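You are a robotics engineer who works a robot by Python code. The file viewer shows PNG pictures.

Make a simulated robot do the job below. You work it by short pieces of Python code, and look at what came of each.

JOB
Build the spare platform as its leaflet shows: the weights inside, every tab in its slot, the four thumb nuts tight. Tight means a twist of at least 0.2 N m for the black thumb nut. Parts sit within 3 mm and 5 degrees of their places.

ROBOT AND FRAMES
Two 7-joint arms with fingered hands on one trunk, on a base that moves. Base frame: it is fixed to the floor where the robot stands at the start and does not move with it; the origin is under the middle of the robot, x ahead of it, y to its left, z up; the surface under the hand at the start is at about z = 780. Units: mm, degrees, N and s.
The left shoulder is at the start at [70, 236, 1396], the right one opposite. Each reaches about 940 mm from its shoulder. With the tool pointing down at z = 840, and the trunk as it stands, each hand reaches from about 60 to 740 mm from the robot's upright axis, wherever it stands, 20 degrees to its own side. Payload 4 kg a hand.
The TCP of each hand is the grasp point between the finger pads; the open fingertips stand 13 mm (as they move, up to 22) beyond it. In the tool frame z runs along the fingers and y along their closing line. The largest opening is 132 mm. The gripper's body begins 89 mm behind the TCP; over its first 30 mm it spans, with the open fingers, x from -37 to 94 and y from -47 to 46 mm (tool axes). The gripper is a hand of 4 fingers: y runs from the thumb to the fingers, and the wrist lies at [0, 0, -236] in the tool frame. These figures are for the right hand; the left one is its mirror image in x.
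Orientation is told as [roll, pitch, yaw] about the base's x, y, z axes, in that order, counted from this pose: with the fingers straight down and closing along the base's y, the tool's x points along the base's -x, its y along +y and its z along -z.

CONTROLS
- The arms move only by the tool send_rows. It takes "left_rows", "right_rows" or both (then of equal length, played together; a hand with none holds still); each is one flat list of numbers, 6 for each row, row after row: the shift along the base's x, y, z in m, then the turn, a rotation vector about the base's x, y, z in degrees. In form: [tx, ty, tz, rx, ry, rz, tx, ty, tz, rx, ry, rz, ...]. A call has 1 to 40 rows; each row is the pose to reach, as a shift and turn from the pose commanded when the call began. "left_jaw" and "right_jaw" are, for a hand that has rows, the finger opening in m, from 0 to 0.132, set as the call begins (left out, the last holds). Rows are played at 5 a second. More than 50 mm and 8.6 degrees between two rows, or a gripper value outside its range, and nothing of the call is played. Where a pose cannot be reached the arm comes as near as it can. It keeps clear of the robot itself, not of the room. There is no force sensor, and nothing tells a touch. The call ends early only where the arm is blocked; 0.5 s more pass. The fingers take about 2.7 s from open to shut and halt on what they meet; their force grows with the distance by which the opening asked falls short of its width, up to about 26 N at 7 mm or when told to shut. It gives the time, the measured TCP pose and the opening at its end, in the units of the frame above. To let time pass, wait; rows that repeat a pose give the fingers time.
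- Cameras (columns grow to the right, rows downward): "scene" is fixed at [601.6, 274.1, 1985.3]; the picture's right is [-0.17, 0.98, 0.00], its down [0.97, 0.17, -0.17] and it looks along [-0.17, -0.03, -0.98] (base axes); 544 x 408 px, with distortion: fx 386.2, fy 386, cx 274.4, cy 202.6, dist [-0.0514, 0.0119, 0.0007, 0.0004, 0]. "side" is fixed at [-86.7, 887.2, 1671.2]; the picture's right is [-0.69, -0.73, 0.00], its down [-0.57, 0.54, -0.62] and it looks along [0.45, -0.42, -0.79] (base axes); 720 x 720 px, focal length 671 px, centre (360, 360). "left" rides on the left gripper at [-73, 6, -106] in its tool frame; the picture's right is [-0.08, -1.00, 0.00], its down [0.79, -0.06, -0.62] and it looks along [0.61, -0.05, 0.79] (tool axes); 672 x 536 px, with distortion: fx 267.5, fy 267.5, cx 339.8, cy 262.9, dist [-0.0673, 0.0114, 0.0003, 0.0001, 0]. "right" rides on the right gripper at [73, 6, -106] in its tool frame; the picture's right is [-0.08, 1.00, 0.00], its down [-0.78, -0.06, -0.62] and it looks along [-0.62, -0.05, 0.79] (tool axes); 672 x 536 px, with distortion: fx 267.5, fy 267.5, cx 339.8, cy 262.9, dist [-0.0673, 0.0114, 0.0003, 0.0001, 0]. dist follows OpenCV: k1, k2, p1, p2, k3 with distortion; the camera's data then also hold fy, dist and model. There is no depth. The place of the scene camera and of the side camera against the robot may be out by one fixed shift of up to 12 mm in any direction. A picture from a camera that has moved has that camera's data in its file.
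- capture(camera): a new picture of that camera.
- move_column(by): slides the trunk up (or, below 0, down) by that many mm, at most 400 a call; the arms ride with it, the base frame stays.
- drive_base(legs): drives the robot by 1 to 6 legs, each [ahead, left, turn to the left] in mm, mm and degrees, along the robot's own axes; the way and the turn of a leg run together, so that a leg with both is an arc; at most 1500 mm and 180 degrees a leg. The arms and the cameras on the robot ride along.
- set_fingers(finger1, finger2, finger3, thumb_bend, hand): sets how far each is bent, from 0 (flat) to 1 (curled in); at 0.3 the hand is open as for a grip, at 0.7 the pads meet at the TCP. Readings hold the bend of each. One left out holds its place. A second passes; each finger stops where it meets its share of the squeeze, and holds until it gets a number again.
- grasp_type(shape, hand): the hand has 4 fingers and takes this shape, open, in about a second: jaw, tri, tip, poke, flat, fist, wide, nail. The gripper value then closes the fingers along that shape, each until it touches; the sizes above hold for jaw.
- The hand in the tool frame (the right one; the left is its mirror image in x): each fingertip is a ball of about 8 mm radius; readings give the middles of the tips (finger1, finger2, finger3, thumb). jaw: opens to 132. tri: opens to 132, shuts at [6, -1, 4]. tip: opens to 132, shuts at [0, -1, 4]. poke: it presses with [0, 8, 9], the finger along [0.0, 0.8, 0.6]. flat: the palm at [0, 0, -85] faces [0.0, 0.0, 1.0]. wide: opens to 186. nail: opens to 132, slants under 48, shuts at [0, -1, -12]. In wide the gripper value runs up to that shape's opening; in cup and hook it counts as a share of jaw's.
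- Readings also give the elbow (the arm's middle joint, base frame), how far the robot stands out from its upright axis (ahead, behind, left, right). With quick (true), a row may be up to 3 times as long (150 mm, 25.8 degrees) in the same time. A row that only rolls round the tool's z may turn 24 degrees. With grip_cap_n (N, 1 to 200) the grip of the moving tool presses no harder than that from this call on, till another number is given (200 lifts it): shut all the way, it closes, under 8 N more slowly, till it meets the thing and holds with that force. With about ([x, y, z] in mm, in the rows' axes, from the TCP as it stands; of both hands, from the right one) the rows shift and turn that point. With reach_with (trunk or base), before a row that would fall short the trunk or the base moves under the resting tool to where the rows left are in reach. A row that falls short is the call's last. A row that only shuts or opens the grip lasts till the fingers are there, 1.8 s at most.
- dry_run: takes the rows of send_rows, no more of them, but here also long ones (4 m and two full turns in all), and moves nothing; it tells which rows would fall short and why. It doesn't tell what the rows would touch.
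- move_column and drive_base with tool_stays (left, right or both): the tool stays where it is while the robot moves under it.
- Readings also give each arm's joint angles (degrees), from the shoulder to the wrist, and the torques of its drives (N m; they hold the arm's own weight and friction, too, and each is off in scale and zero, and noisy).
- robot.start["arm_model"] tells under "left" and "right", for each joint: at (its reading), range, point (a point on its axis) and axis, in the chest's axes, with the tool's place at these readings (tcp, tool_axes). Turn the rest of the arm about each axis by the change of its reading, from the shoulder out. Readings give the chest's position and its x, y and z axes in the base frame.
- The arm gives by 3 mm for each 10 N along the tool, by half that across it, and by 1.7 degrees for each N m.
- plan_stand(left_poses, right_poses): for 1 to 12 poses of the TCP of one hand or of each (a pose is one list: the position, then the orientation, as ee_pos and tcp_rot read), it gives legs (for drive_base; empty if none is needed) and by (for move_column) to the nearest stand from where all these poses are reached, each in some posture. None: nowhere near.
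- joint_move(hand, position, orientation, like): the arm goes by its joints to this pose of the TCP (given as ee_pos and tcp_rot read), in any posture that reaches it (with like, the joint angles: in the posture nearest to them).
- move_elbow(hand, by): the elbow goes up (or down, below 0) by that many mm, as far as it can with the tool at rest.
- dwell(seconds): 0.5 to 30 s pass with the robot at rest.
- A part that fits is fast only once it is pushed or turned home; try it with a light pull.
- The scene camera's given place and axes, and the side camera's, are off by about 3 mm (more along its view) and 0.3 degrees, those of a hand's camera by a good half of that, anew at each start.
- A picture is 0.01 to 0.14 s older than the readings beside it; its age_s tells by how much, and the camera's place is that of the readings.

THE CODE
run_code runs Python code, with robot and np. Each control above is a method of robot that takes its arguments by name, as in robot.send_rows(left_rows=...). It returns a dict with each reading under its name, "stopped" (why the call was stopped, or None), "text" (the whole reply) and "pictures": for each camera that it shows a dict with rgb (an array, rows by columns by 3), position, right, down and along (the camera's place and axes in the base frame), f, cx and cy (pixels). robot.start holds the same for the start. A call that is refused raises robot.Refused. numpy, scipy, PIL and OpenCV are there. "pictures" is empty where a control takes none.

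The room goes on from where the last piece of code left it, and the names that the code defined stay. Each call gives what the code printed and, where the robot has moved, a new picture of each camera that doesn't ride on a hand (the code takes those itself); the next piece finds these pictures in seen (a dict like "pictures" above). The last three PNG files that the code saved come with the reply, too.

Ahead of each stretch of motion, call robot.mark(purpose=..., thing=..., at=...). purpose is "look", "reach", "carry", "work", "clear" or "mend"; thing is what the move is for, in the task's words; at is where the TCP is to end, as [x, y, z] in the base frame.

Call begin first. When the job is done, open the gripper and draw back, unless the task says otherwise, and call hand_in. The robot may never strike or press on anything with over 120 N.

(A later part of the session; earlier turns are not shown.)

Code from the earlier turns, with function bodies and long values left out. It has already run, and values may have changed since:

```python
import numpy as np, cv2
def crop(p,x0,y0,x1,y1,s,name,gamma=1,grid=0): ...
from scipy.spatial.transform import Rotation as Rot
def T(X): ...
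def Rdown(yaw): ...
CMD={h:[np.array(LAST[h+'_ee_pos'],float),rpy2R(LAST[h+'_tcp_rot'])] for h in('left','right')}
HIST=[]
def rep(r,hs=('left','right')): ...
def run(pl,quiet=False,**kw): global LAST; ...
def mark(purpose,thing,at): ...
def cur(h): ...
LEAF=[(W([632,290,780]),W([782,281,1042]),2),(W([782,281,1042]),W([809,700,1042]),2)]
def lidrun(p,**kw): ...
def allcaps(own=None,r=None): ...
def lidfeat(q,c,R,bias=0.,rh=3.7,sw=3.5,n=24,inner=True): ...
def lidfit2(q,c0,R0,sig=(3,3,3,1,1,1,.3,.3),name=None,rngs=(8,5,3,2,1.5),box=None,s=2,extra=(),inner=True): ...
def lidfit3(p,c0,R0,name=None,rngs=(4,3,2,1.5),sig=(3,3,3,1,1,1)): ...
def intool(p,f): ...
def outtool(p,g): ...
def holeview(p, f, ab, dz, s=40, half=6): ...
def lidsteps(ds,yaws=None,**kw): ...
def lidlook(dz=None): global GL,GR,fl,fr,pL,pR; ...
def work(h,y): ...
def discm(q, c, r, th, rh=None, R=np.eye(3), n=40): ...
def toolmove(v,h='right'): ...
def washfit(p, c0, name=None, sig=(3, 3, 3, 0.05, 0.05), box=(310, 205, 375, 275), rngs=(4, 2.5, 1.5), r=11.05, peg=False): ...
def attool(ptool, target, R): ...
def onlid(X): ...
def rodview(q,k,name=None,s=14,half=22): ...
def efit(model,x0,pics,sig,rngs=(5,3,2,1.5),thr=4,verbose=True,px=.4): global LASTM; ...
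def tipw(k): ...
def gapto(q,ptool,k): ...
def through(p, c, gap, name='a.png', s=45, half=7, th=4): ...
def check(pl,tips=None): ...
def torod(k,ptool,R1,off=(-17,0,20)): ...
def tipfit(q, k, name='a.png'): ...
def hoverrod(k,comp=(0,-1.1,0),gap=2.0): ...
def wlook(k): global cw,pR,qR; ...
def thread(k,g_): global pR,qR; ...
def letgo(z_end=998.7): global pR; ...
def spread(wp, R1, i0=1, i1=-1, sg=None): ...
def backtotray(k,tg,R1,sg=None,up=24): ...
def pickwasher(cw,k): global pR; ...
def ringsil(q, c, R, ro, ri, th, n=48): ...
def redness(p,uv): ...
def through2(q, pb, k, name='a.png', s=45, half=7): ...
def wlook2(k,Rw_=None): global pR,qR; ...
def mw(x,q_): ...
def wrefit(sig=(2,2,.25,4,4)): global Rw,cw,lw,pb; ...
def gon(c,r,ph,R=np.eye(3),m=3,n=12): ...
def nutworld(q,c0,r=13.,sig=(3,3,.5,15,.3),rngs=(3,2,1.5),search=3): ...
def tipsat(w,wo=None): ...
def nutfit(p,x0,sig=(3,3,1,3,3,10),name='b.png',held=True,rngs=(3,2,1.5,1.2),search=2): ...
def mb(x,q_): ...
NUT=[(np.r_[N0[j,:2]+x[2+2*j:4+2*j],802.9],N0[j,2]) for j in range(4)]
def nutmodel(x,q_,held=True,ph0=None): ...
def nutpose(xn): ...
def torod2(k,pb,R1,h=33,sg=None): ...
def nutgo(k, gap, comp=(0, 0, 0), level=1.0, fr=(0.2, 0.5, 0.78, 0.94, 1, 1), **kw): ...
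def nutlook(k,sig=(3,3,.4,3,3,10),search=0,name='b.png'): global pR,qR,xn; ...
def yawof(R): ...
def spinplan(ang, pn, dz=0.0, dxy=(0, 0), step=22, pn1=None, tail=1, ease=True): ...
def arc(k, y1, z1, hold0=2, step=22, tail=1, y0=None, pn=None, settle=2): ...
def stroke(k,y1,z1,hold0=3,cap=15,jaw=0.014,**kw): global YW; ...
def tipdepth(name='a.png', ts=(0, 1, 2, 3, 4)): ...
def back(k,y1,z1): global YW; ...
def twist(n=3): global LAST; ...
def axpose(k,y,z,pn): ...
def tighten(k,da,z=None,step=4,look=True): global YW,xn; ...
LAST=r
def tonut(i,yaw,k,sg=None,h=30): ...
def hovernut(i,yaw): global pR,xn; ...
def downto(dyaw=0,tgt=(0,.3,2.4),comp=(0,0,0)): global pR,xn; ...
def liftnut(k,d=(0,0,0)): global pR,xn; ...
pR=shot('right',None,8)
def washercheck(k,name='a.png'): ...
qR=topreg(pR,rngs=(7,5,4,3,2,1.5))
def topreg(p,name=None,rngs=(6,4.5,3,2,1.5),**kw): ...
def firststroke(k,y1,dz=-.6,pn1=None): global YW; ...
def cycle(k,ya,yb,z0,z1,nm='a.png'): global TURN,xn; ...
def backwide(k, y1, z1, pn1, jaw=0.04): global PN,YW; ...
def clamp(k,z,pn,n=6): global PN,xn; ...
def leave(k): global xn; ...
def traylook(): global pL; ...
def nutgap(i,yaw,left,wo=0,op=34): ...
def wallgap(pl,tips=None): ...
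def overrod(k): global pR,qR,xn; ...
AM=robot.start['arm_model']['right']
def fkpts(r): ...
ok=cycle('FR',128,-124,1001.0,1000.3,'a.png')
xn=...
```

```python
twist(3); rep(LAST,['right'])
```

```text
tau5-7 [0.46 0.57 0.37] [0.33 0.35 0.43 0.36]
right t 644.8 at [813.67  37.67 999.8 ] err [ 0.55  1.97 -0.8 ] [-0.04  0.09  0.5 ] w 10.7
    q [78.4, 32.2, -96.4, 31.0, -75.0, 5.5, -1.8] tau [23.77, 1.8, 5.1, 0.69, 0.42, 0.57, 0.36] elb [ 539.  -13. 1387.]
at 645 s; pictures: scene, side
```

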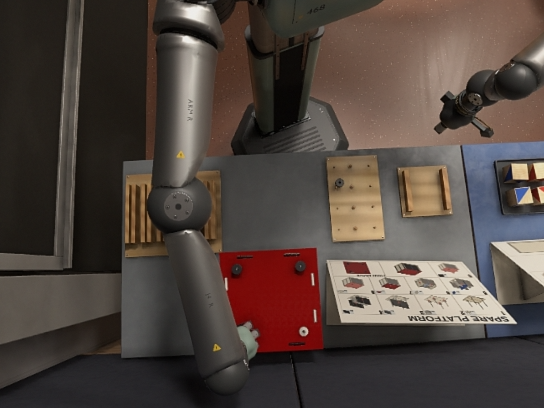

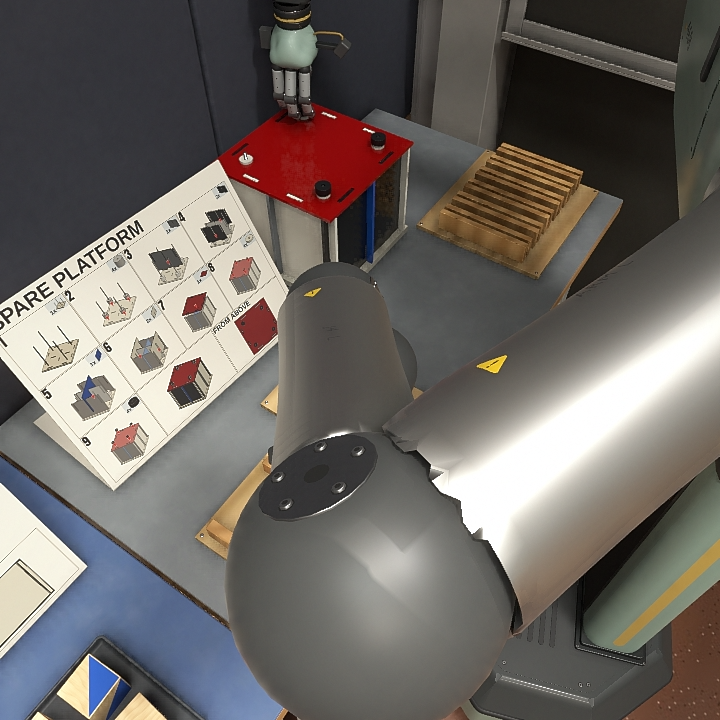

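```python
leave('FR'); LEFT=[1]; traylook()
pl=tonut(1,102,'FR',sg=1); check(pl); print(wallgap(pl))
```

```text
right t 647.9 at [ 814.47   39.85 1023.3 ] err [ 1.35  4.15 -1.3 ] [ 0.04 -0.09 -0.2 ] w 36.9
    q [83.4, 35.0, -103.4, 38.9, -74.5, 9.7, 4.7] tau [22.43, 3.01, 4.87, 0.69, -0.05, -0.01, 0.03] elb [ 542.  -25. 1405.]
nut in tool [ 7.38  0.58 23.73] lean [ 0.1 -0.3] corner 16.7 n 45 med 0.16
reg [-1.15 -1.05  0.53 -0.03  0.14 -0.  ] n 67 med 0.22 tcp [ 812.98   39.33 1023.44]
to go [-0.73 -0.77 13.19] axis [0.3 0. ] [[22.9, 26.1, 4.3], [0.2, 25.4, 5.3], [-22.6, 26.0, 4.9], [0.3, -27.6, 3.1]]
nut phase in the room 4.3
nut [395.58 346.43 802.92] corner at 7.8 r 13.48
19 every row is in reach leaflet 128 box/rods [31, 36, 55, 84, 60, 37, 42, 32, 36, 28, 47, 68, 95, 127, 158, 163, 164, 165, 165]
[41, 65, 96, 128, 158, 188, 213, 235, 255, 277, 305, 337, 370, 401, 425, 434, 436, 436, 436]
at 648 s; pictures: scene, side, b.png, a.png
```

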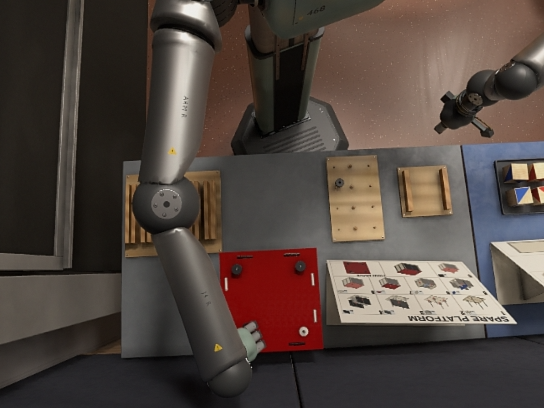

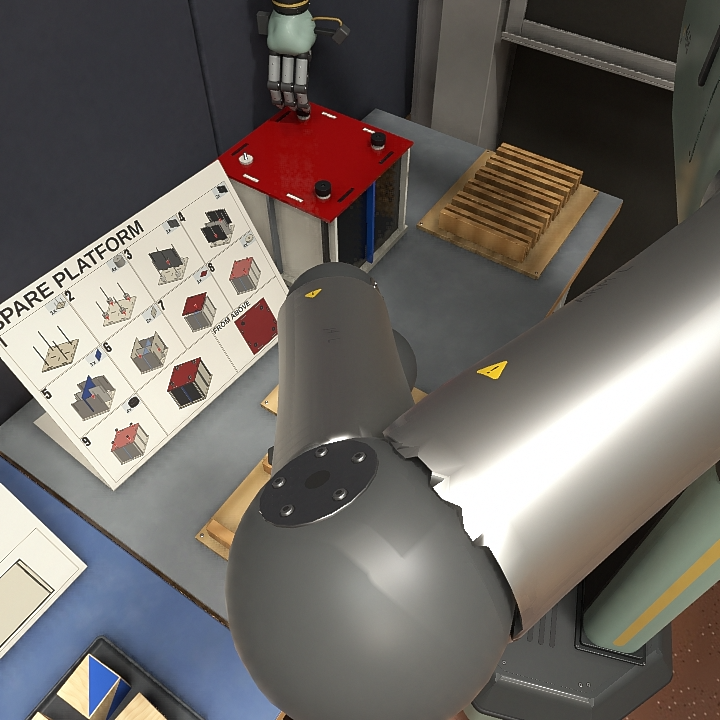

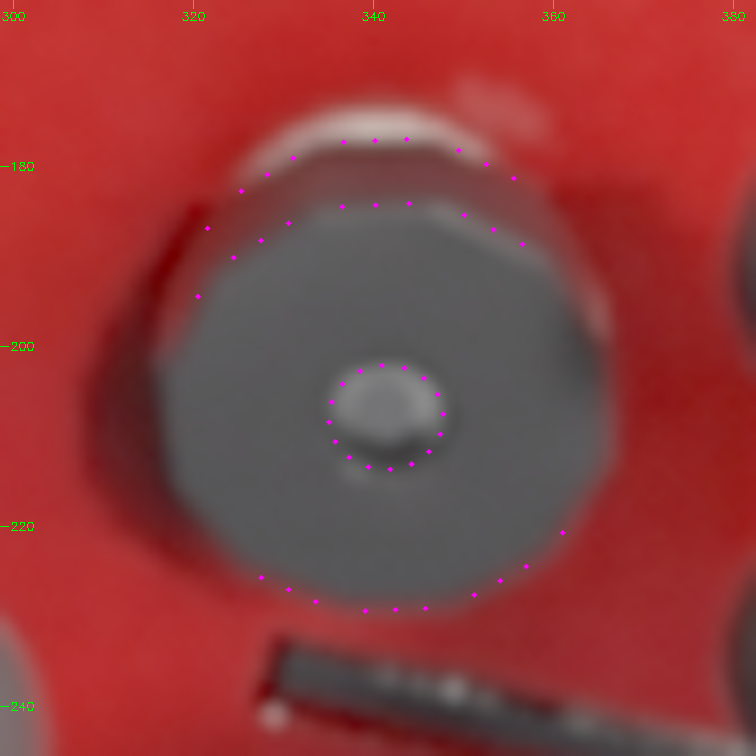

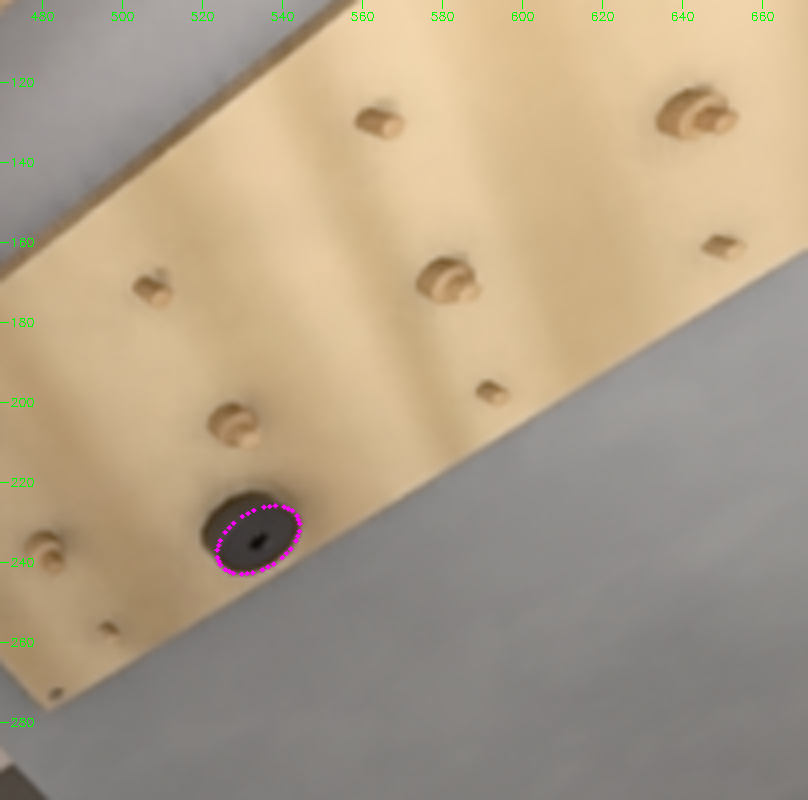

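```python
print(len(pl['right'][0])); 
mark('reach','black thumb nut',NUT[1][0]+[0,0,2]); r=run(pl); hovernut(1,102)
```

```text
19
right t 652.5 at [395.79 349.6  833.2 ] err [-0.53  4.32  0.3 ] [ 0.02 -0.1  -0.3 ] w 36.9
    q [67.8, 5.4, -122.6, 88.6, -54.6, -21.5, 0.8] tau [16.44, -0.45, 5.86, 4.07, -0.12, 0.17, -0.01] elb [ 500.  136. 1304.]
[ 2.28  1.72 30.51]
nut in tool [ 0.48  1.68 29.98] lean [-0.  0.] corner 15.4 n 57 med 0.2
at 653 s; pictures: scene, side, b.png, a.png
```

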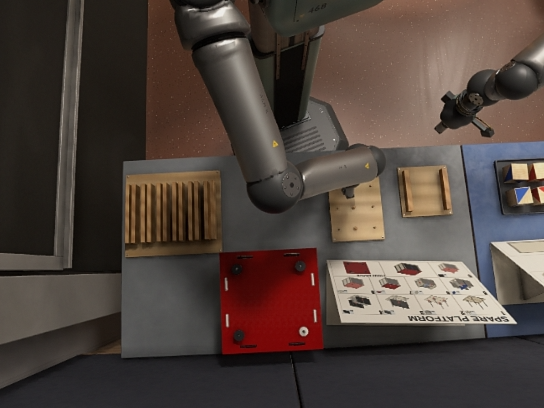

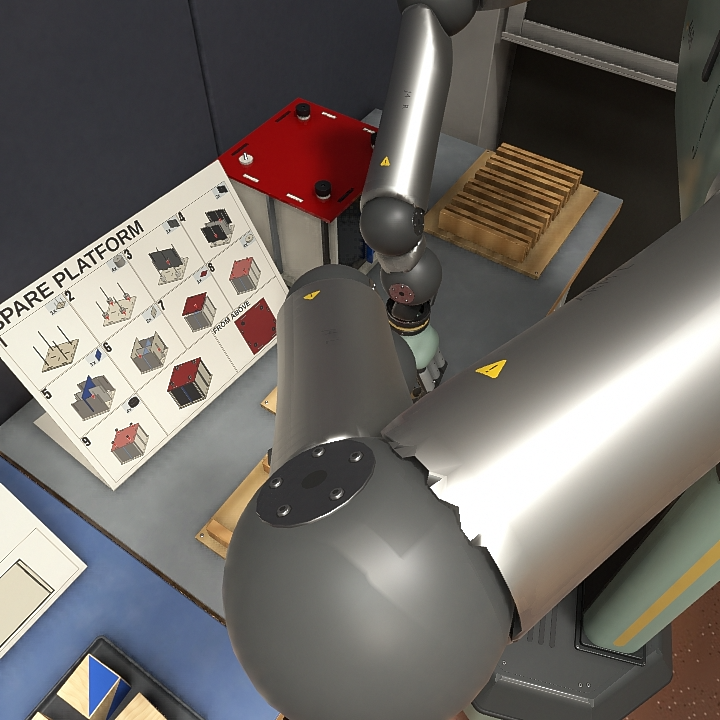

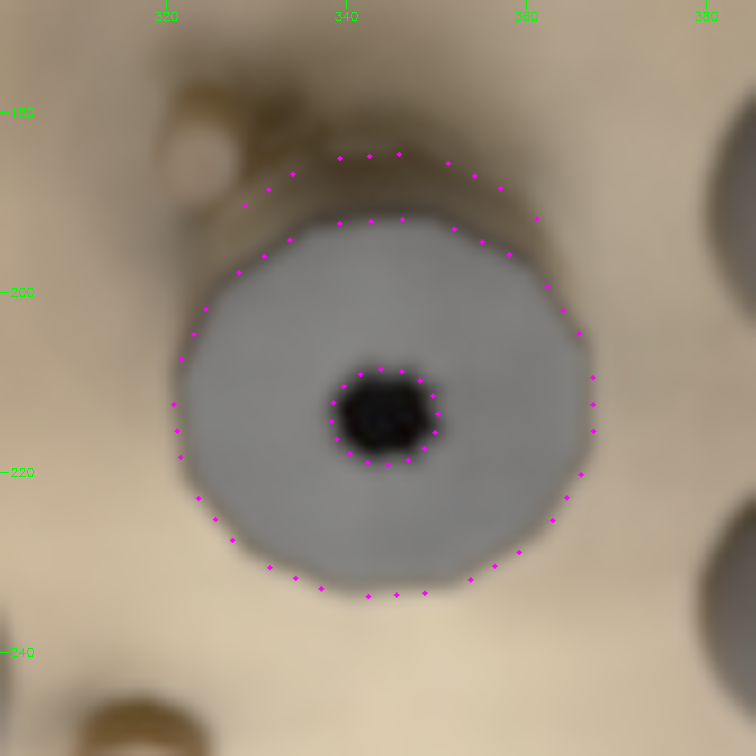

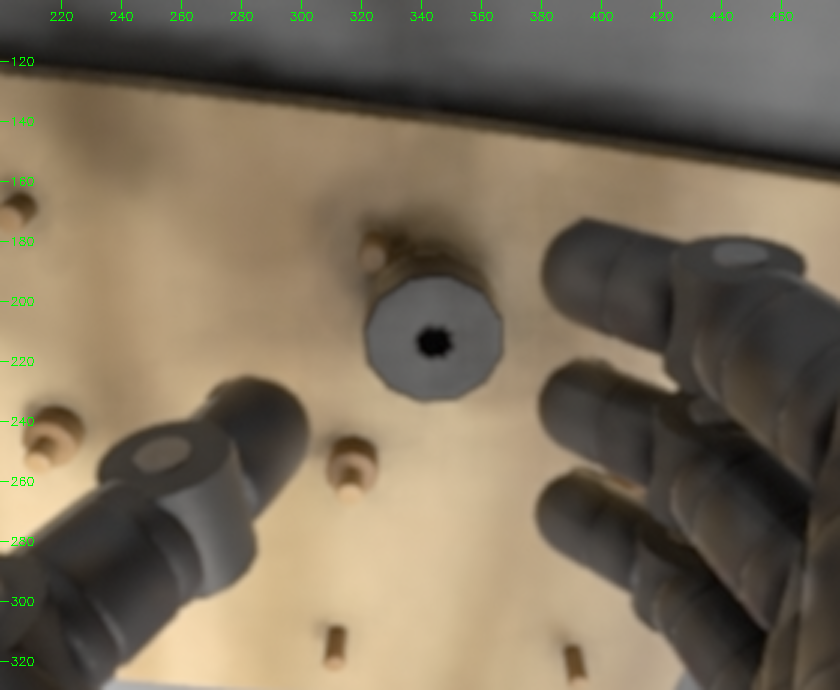

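```python
downto(0,tgt=(0,-.2,2.4)); crop(pR,200,100,480,330,3,'a.png',.7,20)
```

```text
right t 653.9 at [393.15 348.36 806.5 ] err [-1.44  3.93  1.18] [ 0.   0.  -0.2] w 36.9
    q [64.9, 4.3, -124.1, 84.1, -51.8, -21.7, -2.1] tau [16.34, -0.39, 5.98, 4.63, 0.06, 0.03, 0.0] elb [ 490.  135. 1287.]
nut in tool [-0.37 -1.25  3.37] lean [-0.  0.] corner 15.9 n 60 med 0.23
[393.56 348.91 806.27]
at 654 s; pictures: scene, side, b.png, a.png
```

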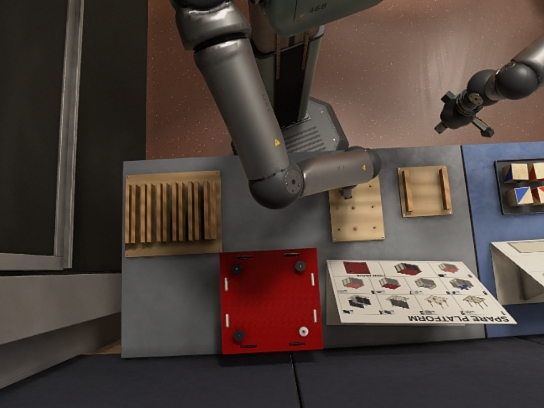

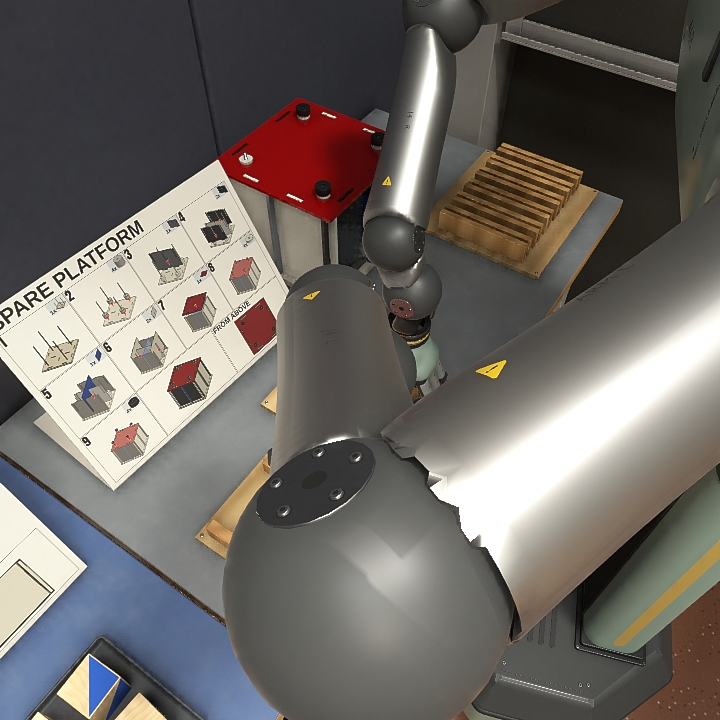

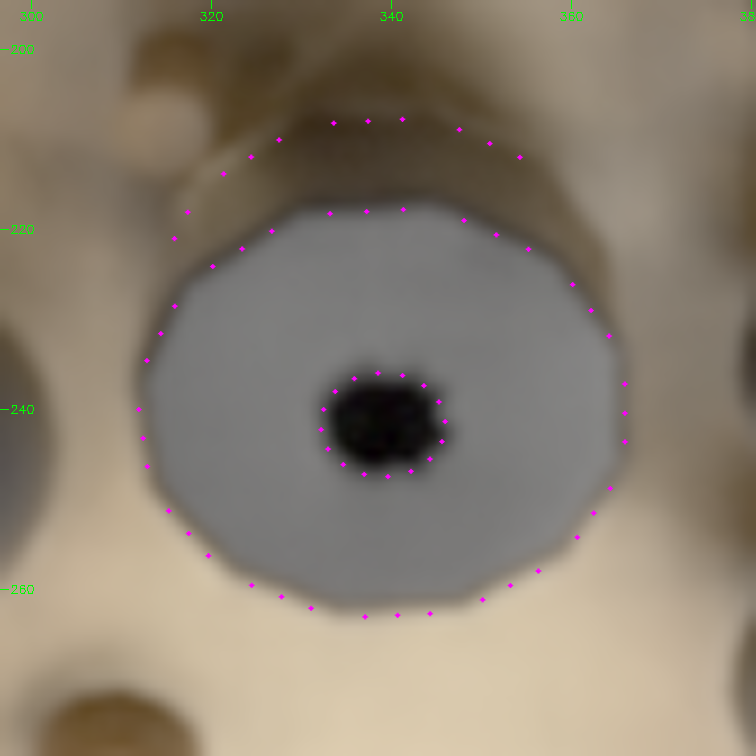

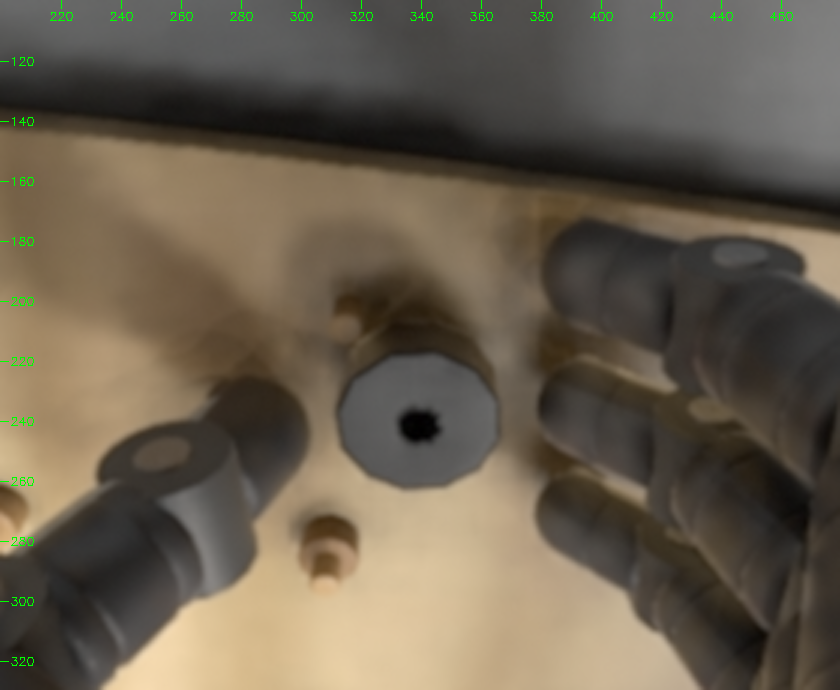

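```python
d=toolmove([-.3,-1.0,.8]); print(d)
liftnut('FL',d=d); crop(pR,200,100,480,330,3,'a.png',.7,20)
```

```text
[ 0.92  0.5  -0.8 ]
right t 655.2 at [395.4  347.43 805.2 ] err [-0.1   2.51  0.68] [ 0.02 -0.1  -0.3 ] w 19.1
    q [64.8, 4.3, -124.1, 83.8, -51.6, -21.6, -2.3] tau [16.37, -0.36, 5.66, 4.94, -0.16, 0.31, -0.03] elb [ 490.  135. 1287.]
[[22.3, 10.1, 2.8], [0.3, 20.4, 5.3], [-23.0, 9.6, 3.1], [0.2, -16.9, 2.5]]
right t 656.7 at [394.21 347.6  834.7 ] err [-1.29  2.68  0.18] [ 0.02 -0.1  -0.3 ] w 17.7
    q [67.6, 5.8, -122.0, 89.2, -55.2, -22.0, 0.9] tau [15.92, -1.06, 6.61, 4.27, -0.15, 0.19, -0.06] elb [ 501.  133. 1304.]
[[22.9, 8.1, 2.5], [0.3, 20.4, 5.3], [-23.3, 7.5, 1.7], [0.2, -16.9, 2.5]]
nut in tool [-0.54  2.93  2.38] lean [8.1 0.5] corner 17.9 n 44 med 0.32
at 657 s; pictures: scene, side, b.png, a.png
```

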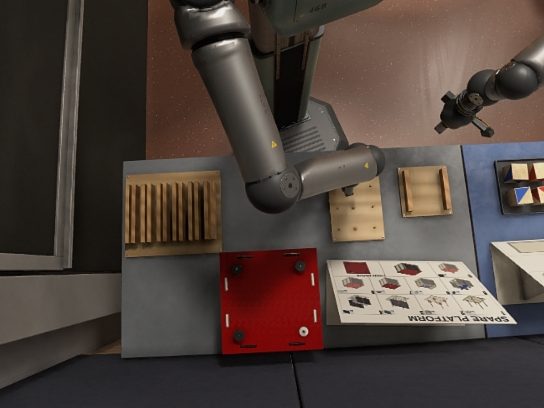

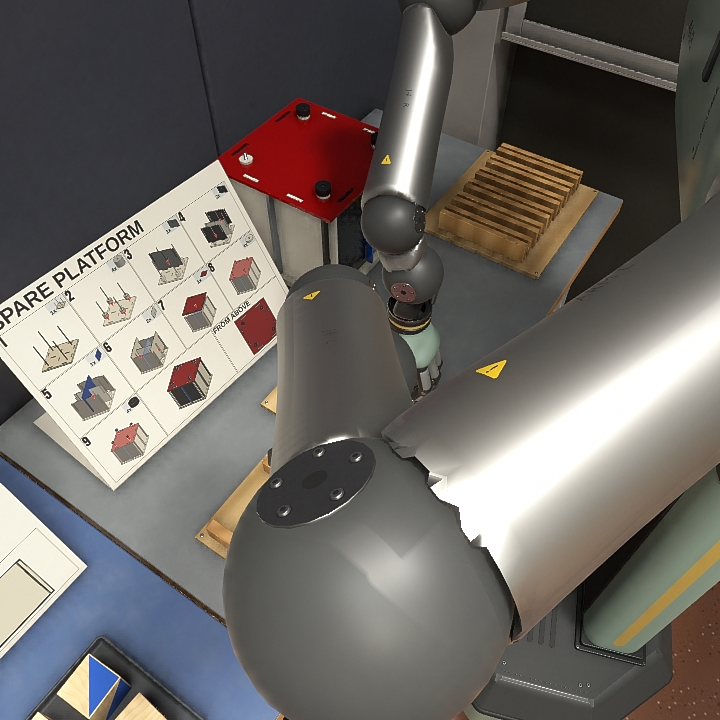

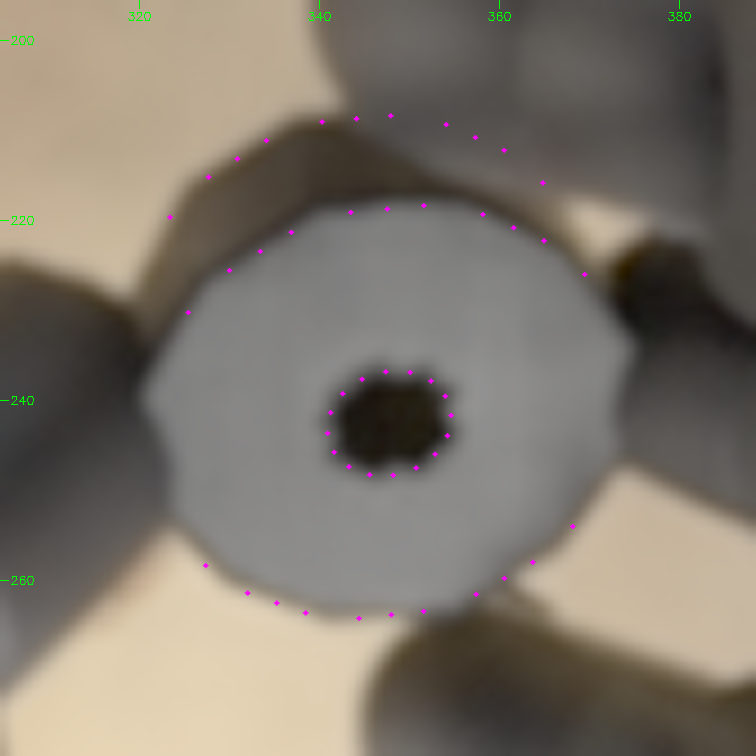

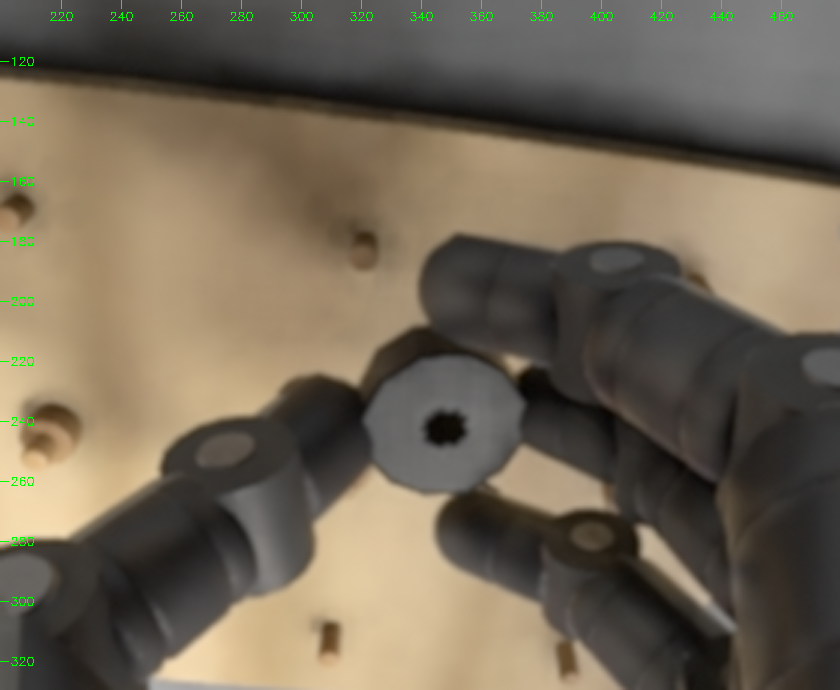

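```python
xq=np.array([xn[0],1.6,xn[2],1.5,0,xn[5]]); Rw,pb=nutpose(xq); pl=torod2('FL',pb,Rdown(124),sg=1)
print(check(pl)); print(wallgap(pl))
print(LEAF)
print(np.round([T(x) for x in pl['right'][0]],0))
```

```text
17 every row is in reach leaflet 61 box/rods [165, 165, 161, 138, 115, 96, 72, 50, 49, 47, 42, 48, 70, 47, 38, 37, 37]
None
[443, 441, 433, 410, 381, 348, 315, 281, 253, 226, 190, 148, 106, 64, 36, 22, 22]
[(array([552.05, 422.81, 780.  ]), array([ 700.31,  447.27, 1042.  ]), 2), (array([ 700.31,  447.27, 1042.  ]), array([ 633.81,  861.84, 1042.  ]), 2)]
[[ 395.  343.  850.]
 [ 397.  337.  880.]
 [ 405.  330.  918.]
 [ 428.  321.  949.]
 [ 458.  312.  973.]
 [ 491.  302.  993.]
 [ 525.  291. 1011.]
 [ 559.  278. 1027.]
 [ 588.  254. 1041.]
 [ 615.  228. 1052.]
 [ 651.  213. 1056.]
 [ 690.  205. 1057.]
 [ 730.  199. 1058.]
 [ 769.  195. 1056.]
 [ 795.  194. 1051.]
 [ 808.  194. 1048.]
 [ 808.  194. 1048.]]
at 657 s; pictures: scene, side
```

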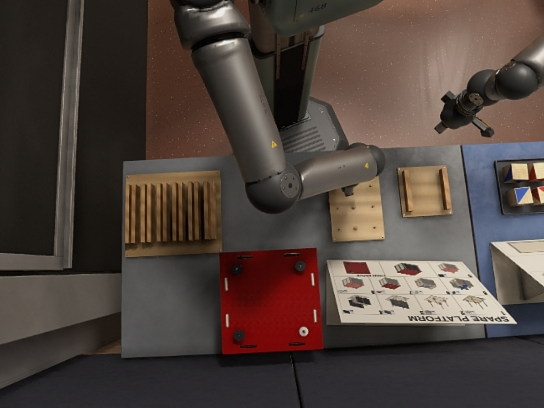

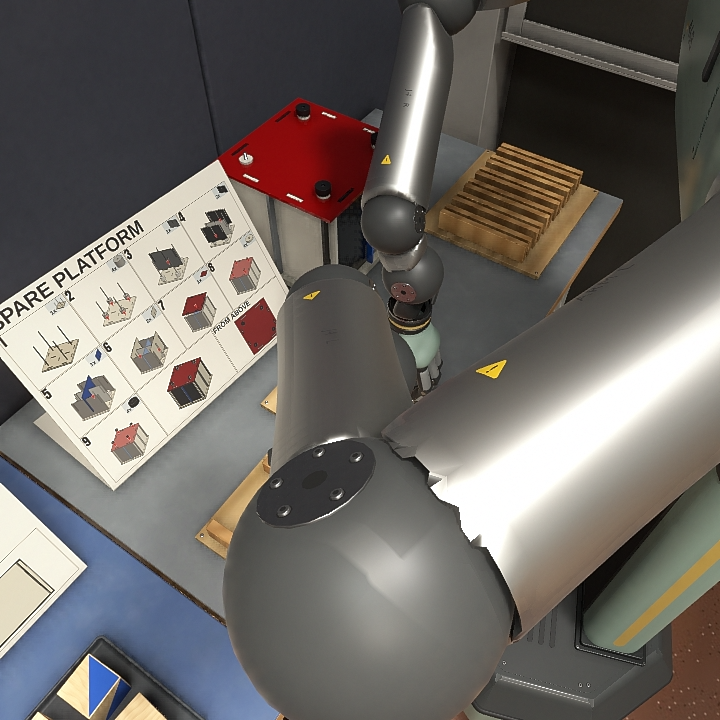

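```python
r=run(pl); xn=xq; overrod('FL')
```

```text
right t 661.3 at [ 808.46  194.42 1048.2 ] err [ 0.18  0.72 -0.08] [ 0.08  0.06 -0.3 ] w 15.3
    q [92.5, 16.7, -129.1, 41.7, -63.9, 29.4, -72.9] tau [24.88, 1.27, 3.88, -3.05, -0.14, 0.12, -0.01] elb [ 544.   76. 1443.]
nut in tool [0.39 1.15 2.4 ] lean [0.9 3.5] corner 16.9 n 45 med 0.17
reg [-0.6  -1.23  0.31 -0.02  0.23 -0.13] n 90 med 0.2 tcp [ 807.44  194.47 1048.41]
to go [ -1.02   3.54 -33.14] axis [ 2.41 -2.43] tip px [[340.98 203.23]]
at 661 s; pictures: scene, side, b.png, c.png, a.png
```

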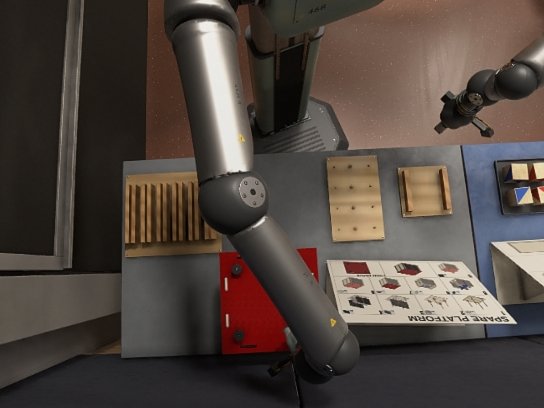

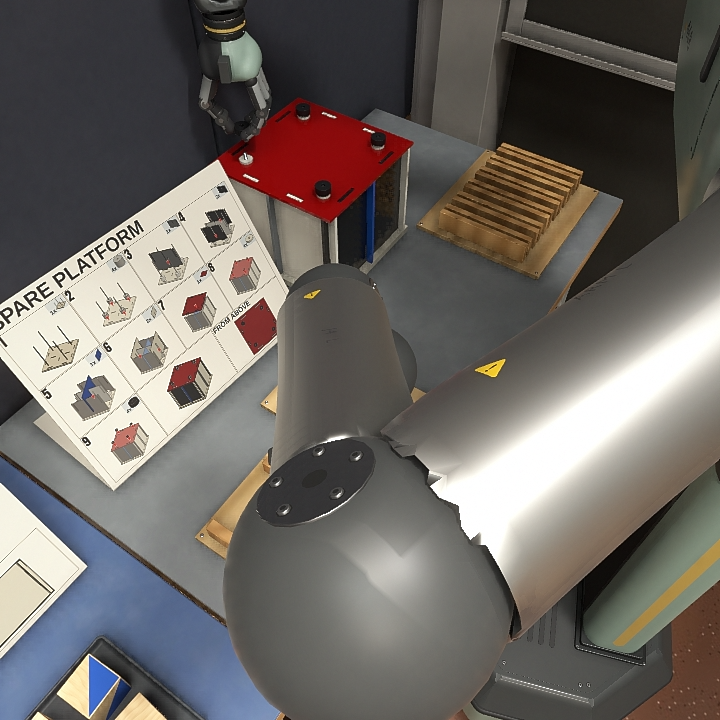

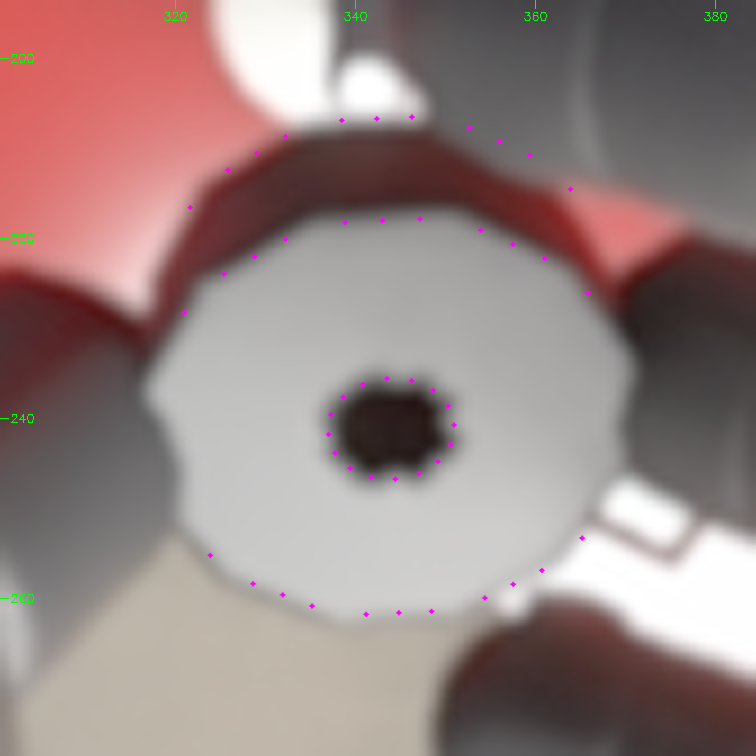

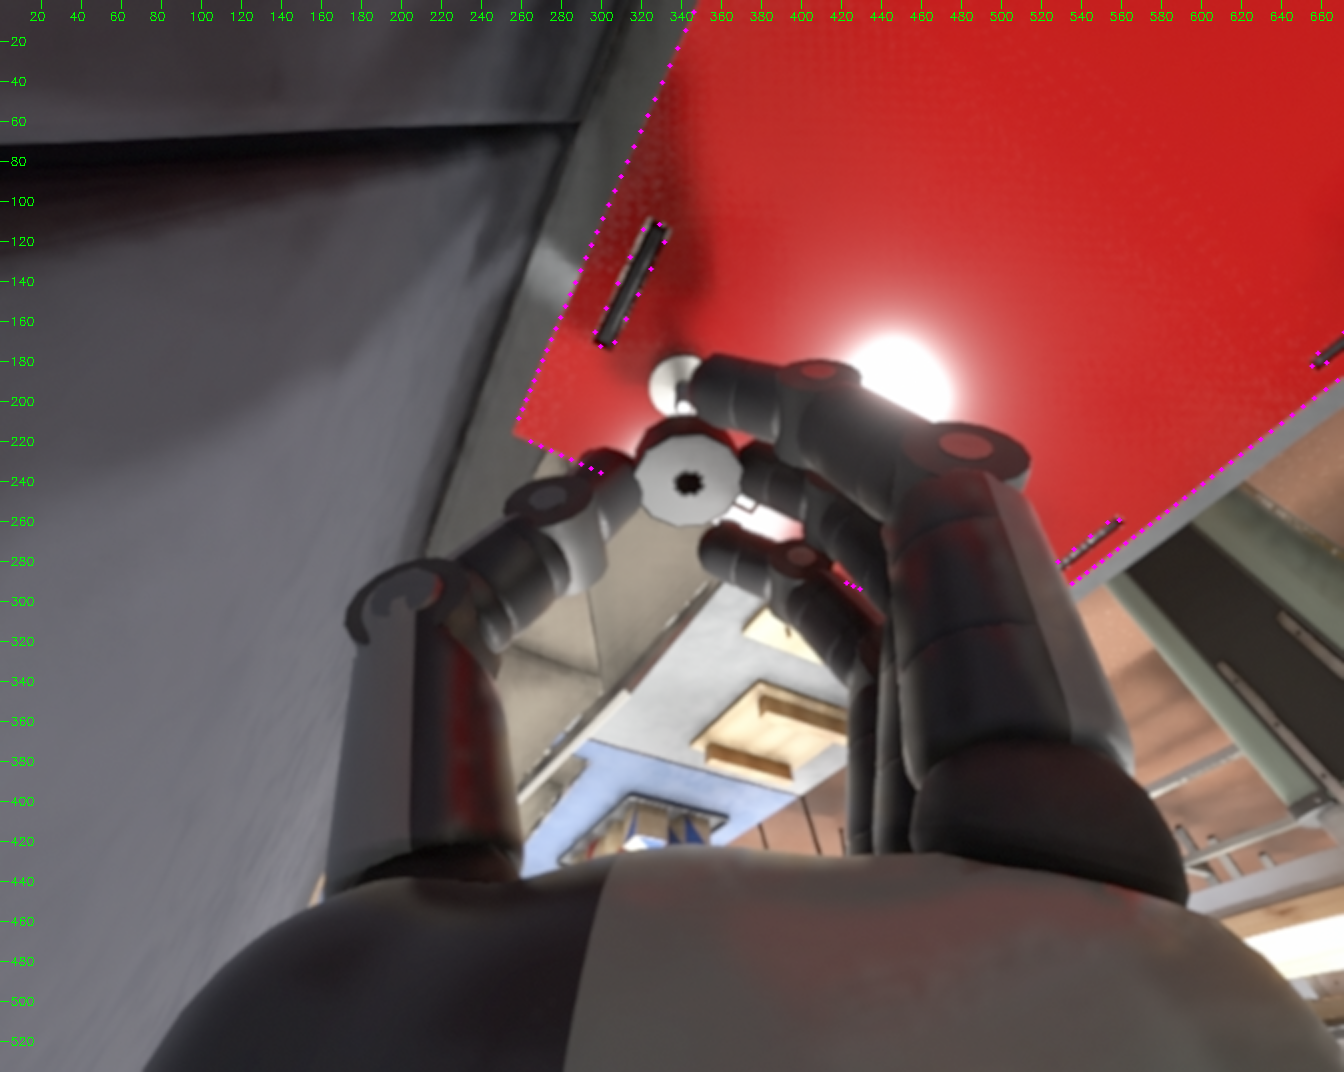

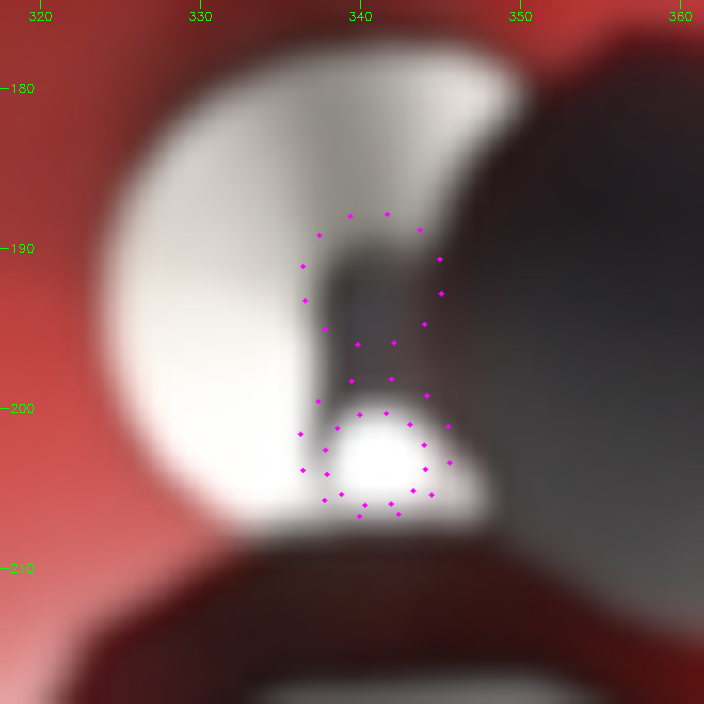

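```python
r=nutgo('FL',2.8,comp=(0,-.3,0),level=.7); g_=nutlook('FL'); washercheck('FL')
```

```text
move [ -1.02   3.24 -30.34] level [1.7 1.7 0. ]
right t 662.8 at [ 807.94  199.36 1017.2 ] err [ 0.19  2.9  -0.77] [ 0.15  0.04 -0.29] w 15.6
    q [88.0, 14.0, -131.2, 34.4, -60.9, 34.3, -74.3] tau [25.19, 1.94, 3.71, -2.95, 0.0, 0.04, 0.02] elb [ 540.   94. 1418.]
nut in tool [0.32 0.67 2.15] lean [4.3 1. ] corner 19.2 n 48 med 0.26
reg [-0.48 -2.19 -0.91 -0.04  0.14 -0.03] n 74 med 0.25 tcp [ 807.61  198.54 1016.6 ]
to go [-1.48 -2.33 -1.58] axis [2.3 3.3] [[23.5, 11.0, 4.1], [-0.2, 19.1, 6.6], [-23.4, 10.0, 4.1], [0.1, -18.5, 4.2]]
at 663 s; pictures: scene, side, b.png, a.png
```

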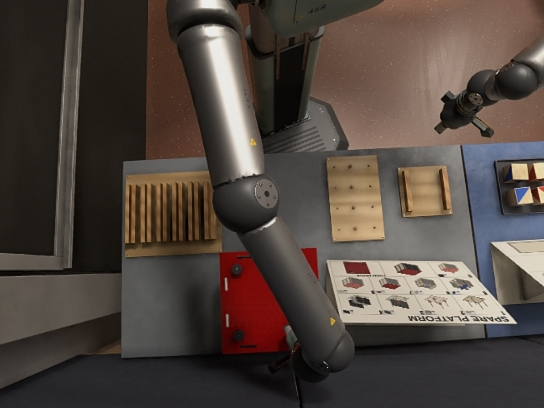

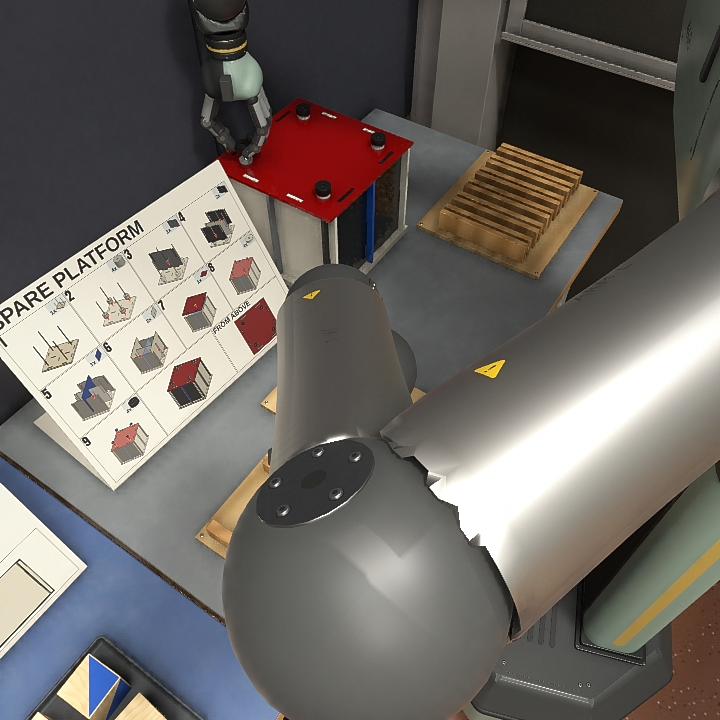

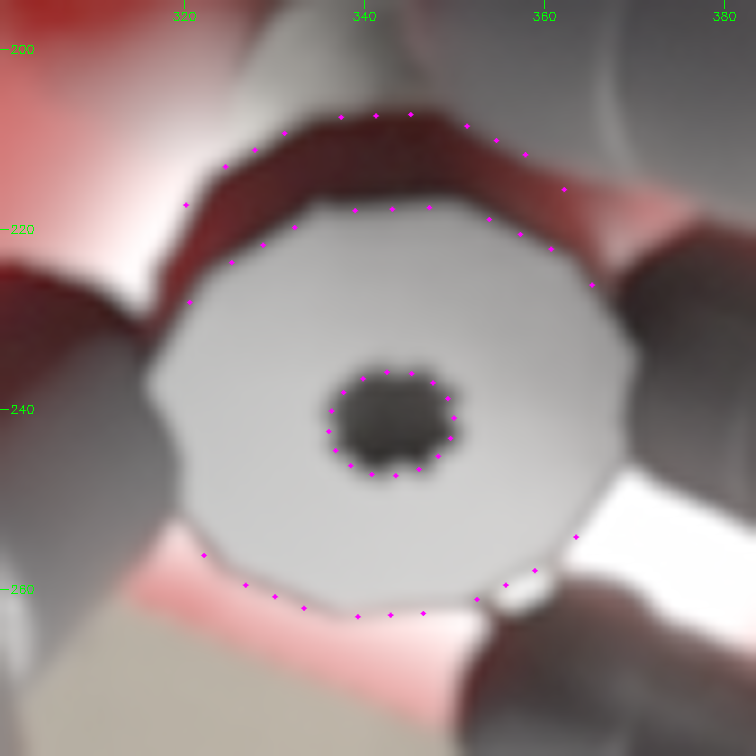

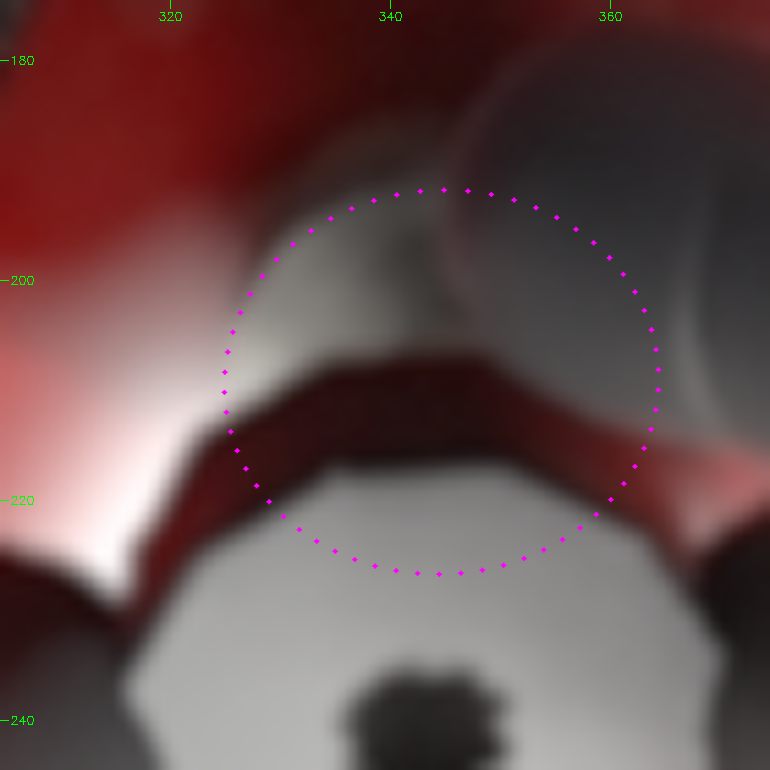

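```python
g_=nutlook('FL'); washercheck('FL'); print(cur('right'), T(pR['tcp']))
```

```text
nut in tool [0.44 0.72 1.98] lean [4.8 1. ] corner 19.7 n 46 med 0.23
reg [-0.48 -2.18 -0.91 -0.05  0.14 -0.03] n 74 med 0.24 tcp [ 807.61  198.54 1016.6 ]
to go [-1.61 -2.26 -1.76] axis [2.8 3.6] [[23.5, 11.0, 4.1], [-0.2, 19.1, 6.6], [-23.4, 10.0, 4.1], [0.1, -18.5, 4.2]]
[ 807.75  196.45 1017.97] [ 808.3   200.78 1017.47]
at 663 s; pictures: b.png, a.png
```

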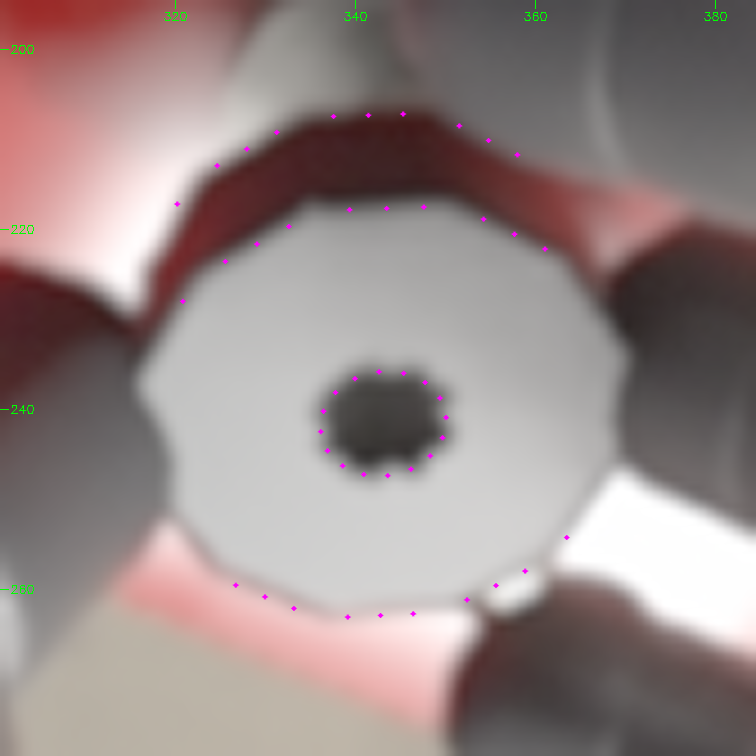

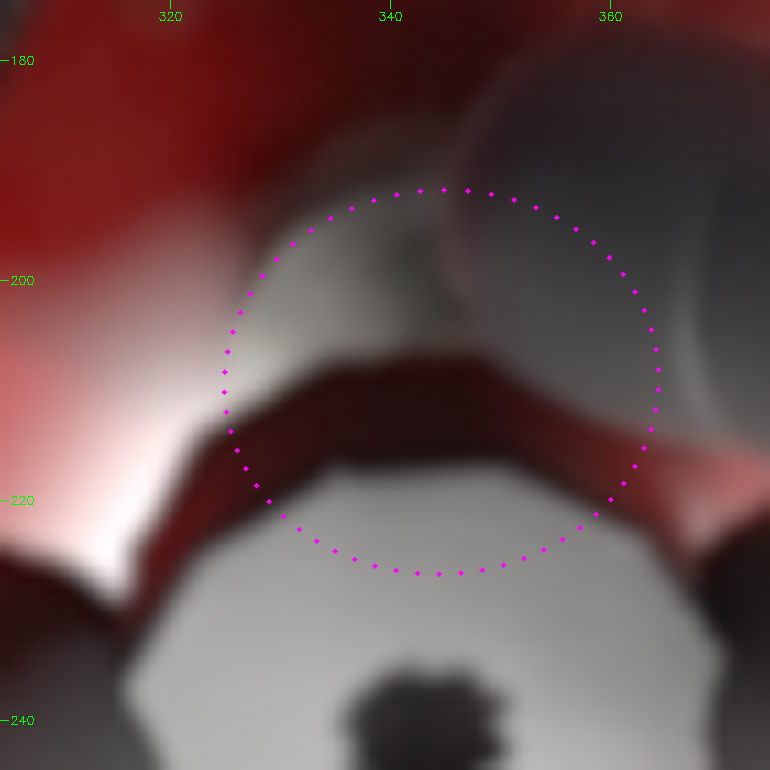

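```python
for l0 in [(0.9,3.5),(3.4,1.8),(4.8,1.0)]:
    x_=nutfit(pR,np.r_[xn[:3],l0,xn[5]],sig=(3,3,.4,.05,.05,10),search=0,name=None); Rw,pb=nutpose(x_)
    print(l0,gapto(qR,pb,'FL'),np.degrees(T(qR['Rt']@Rw[:,2])[:2]))
print(np.degrees(T(qR['Rt'][:,2])[:2]), np.degrees(T(CMD['right'][1][:,2])[:2]))
crop(pR,305,195,385,275,11,'a.png',.5,10)
```

```text
nut in tool [0.62 0.86 1.99] lean [0.9 3.5] corner 17.9 n 44 med 0.26
(0.9, 3.5) [-1.13 -1.01 -1.69] [ 0.88 -0.58]
nut in tool [0.61 0.71 1.7 ] lean [3.4 1.8] corner 19.3 n 46 med 0.31
(3.4, 1.8) [-1.54 -1.78 -2.  ] [2.02 2.22]
nut in tool [0.49 0.73 1.89] lean [4.8 1. ] corner 19.7 n 46 med 0.24
(4.8, 1.0) [-1.63 -2.22 -1.84] [2.74 3.65]
[-1.81  1.83] [-1.69  1.7 ]
at 663 s; pictures: a.png
```

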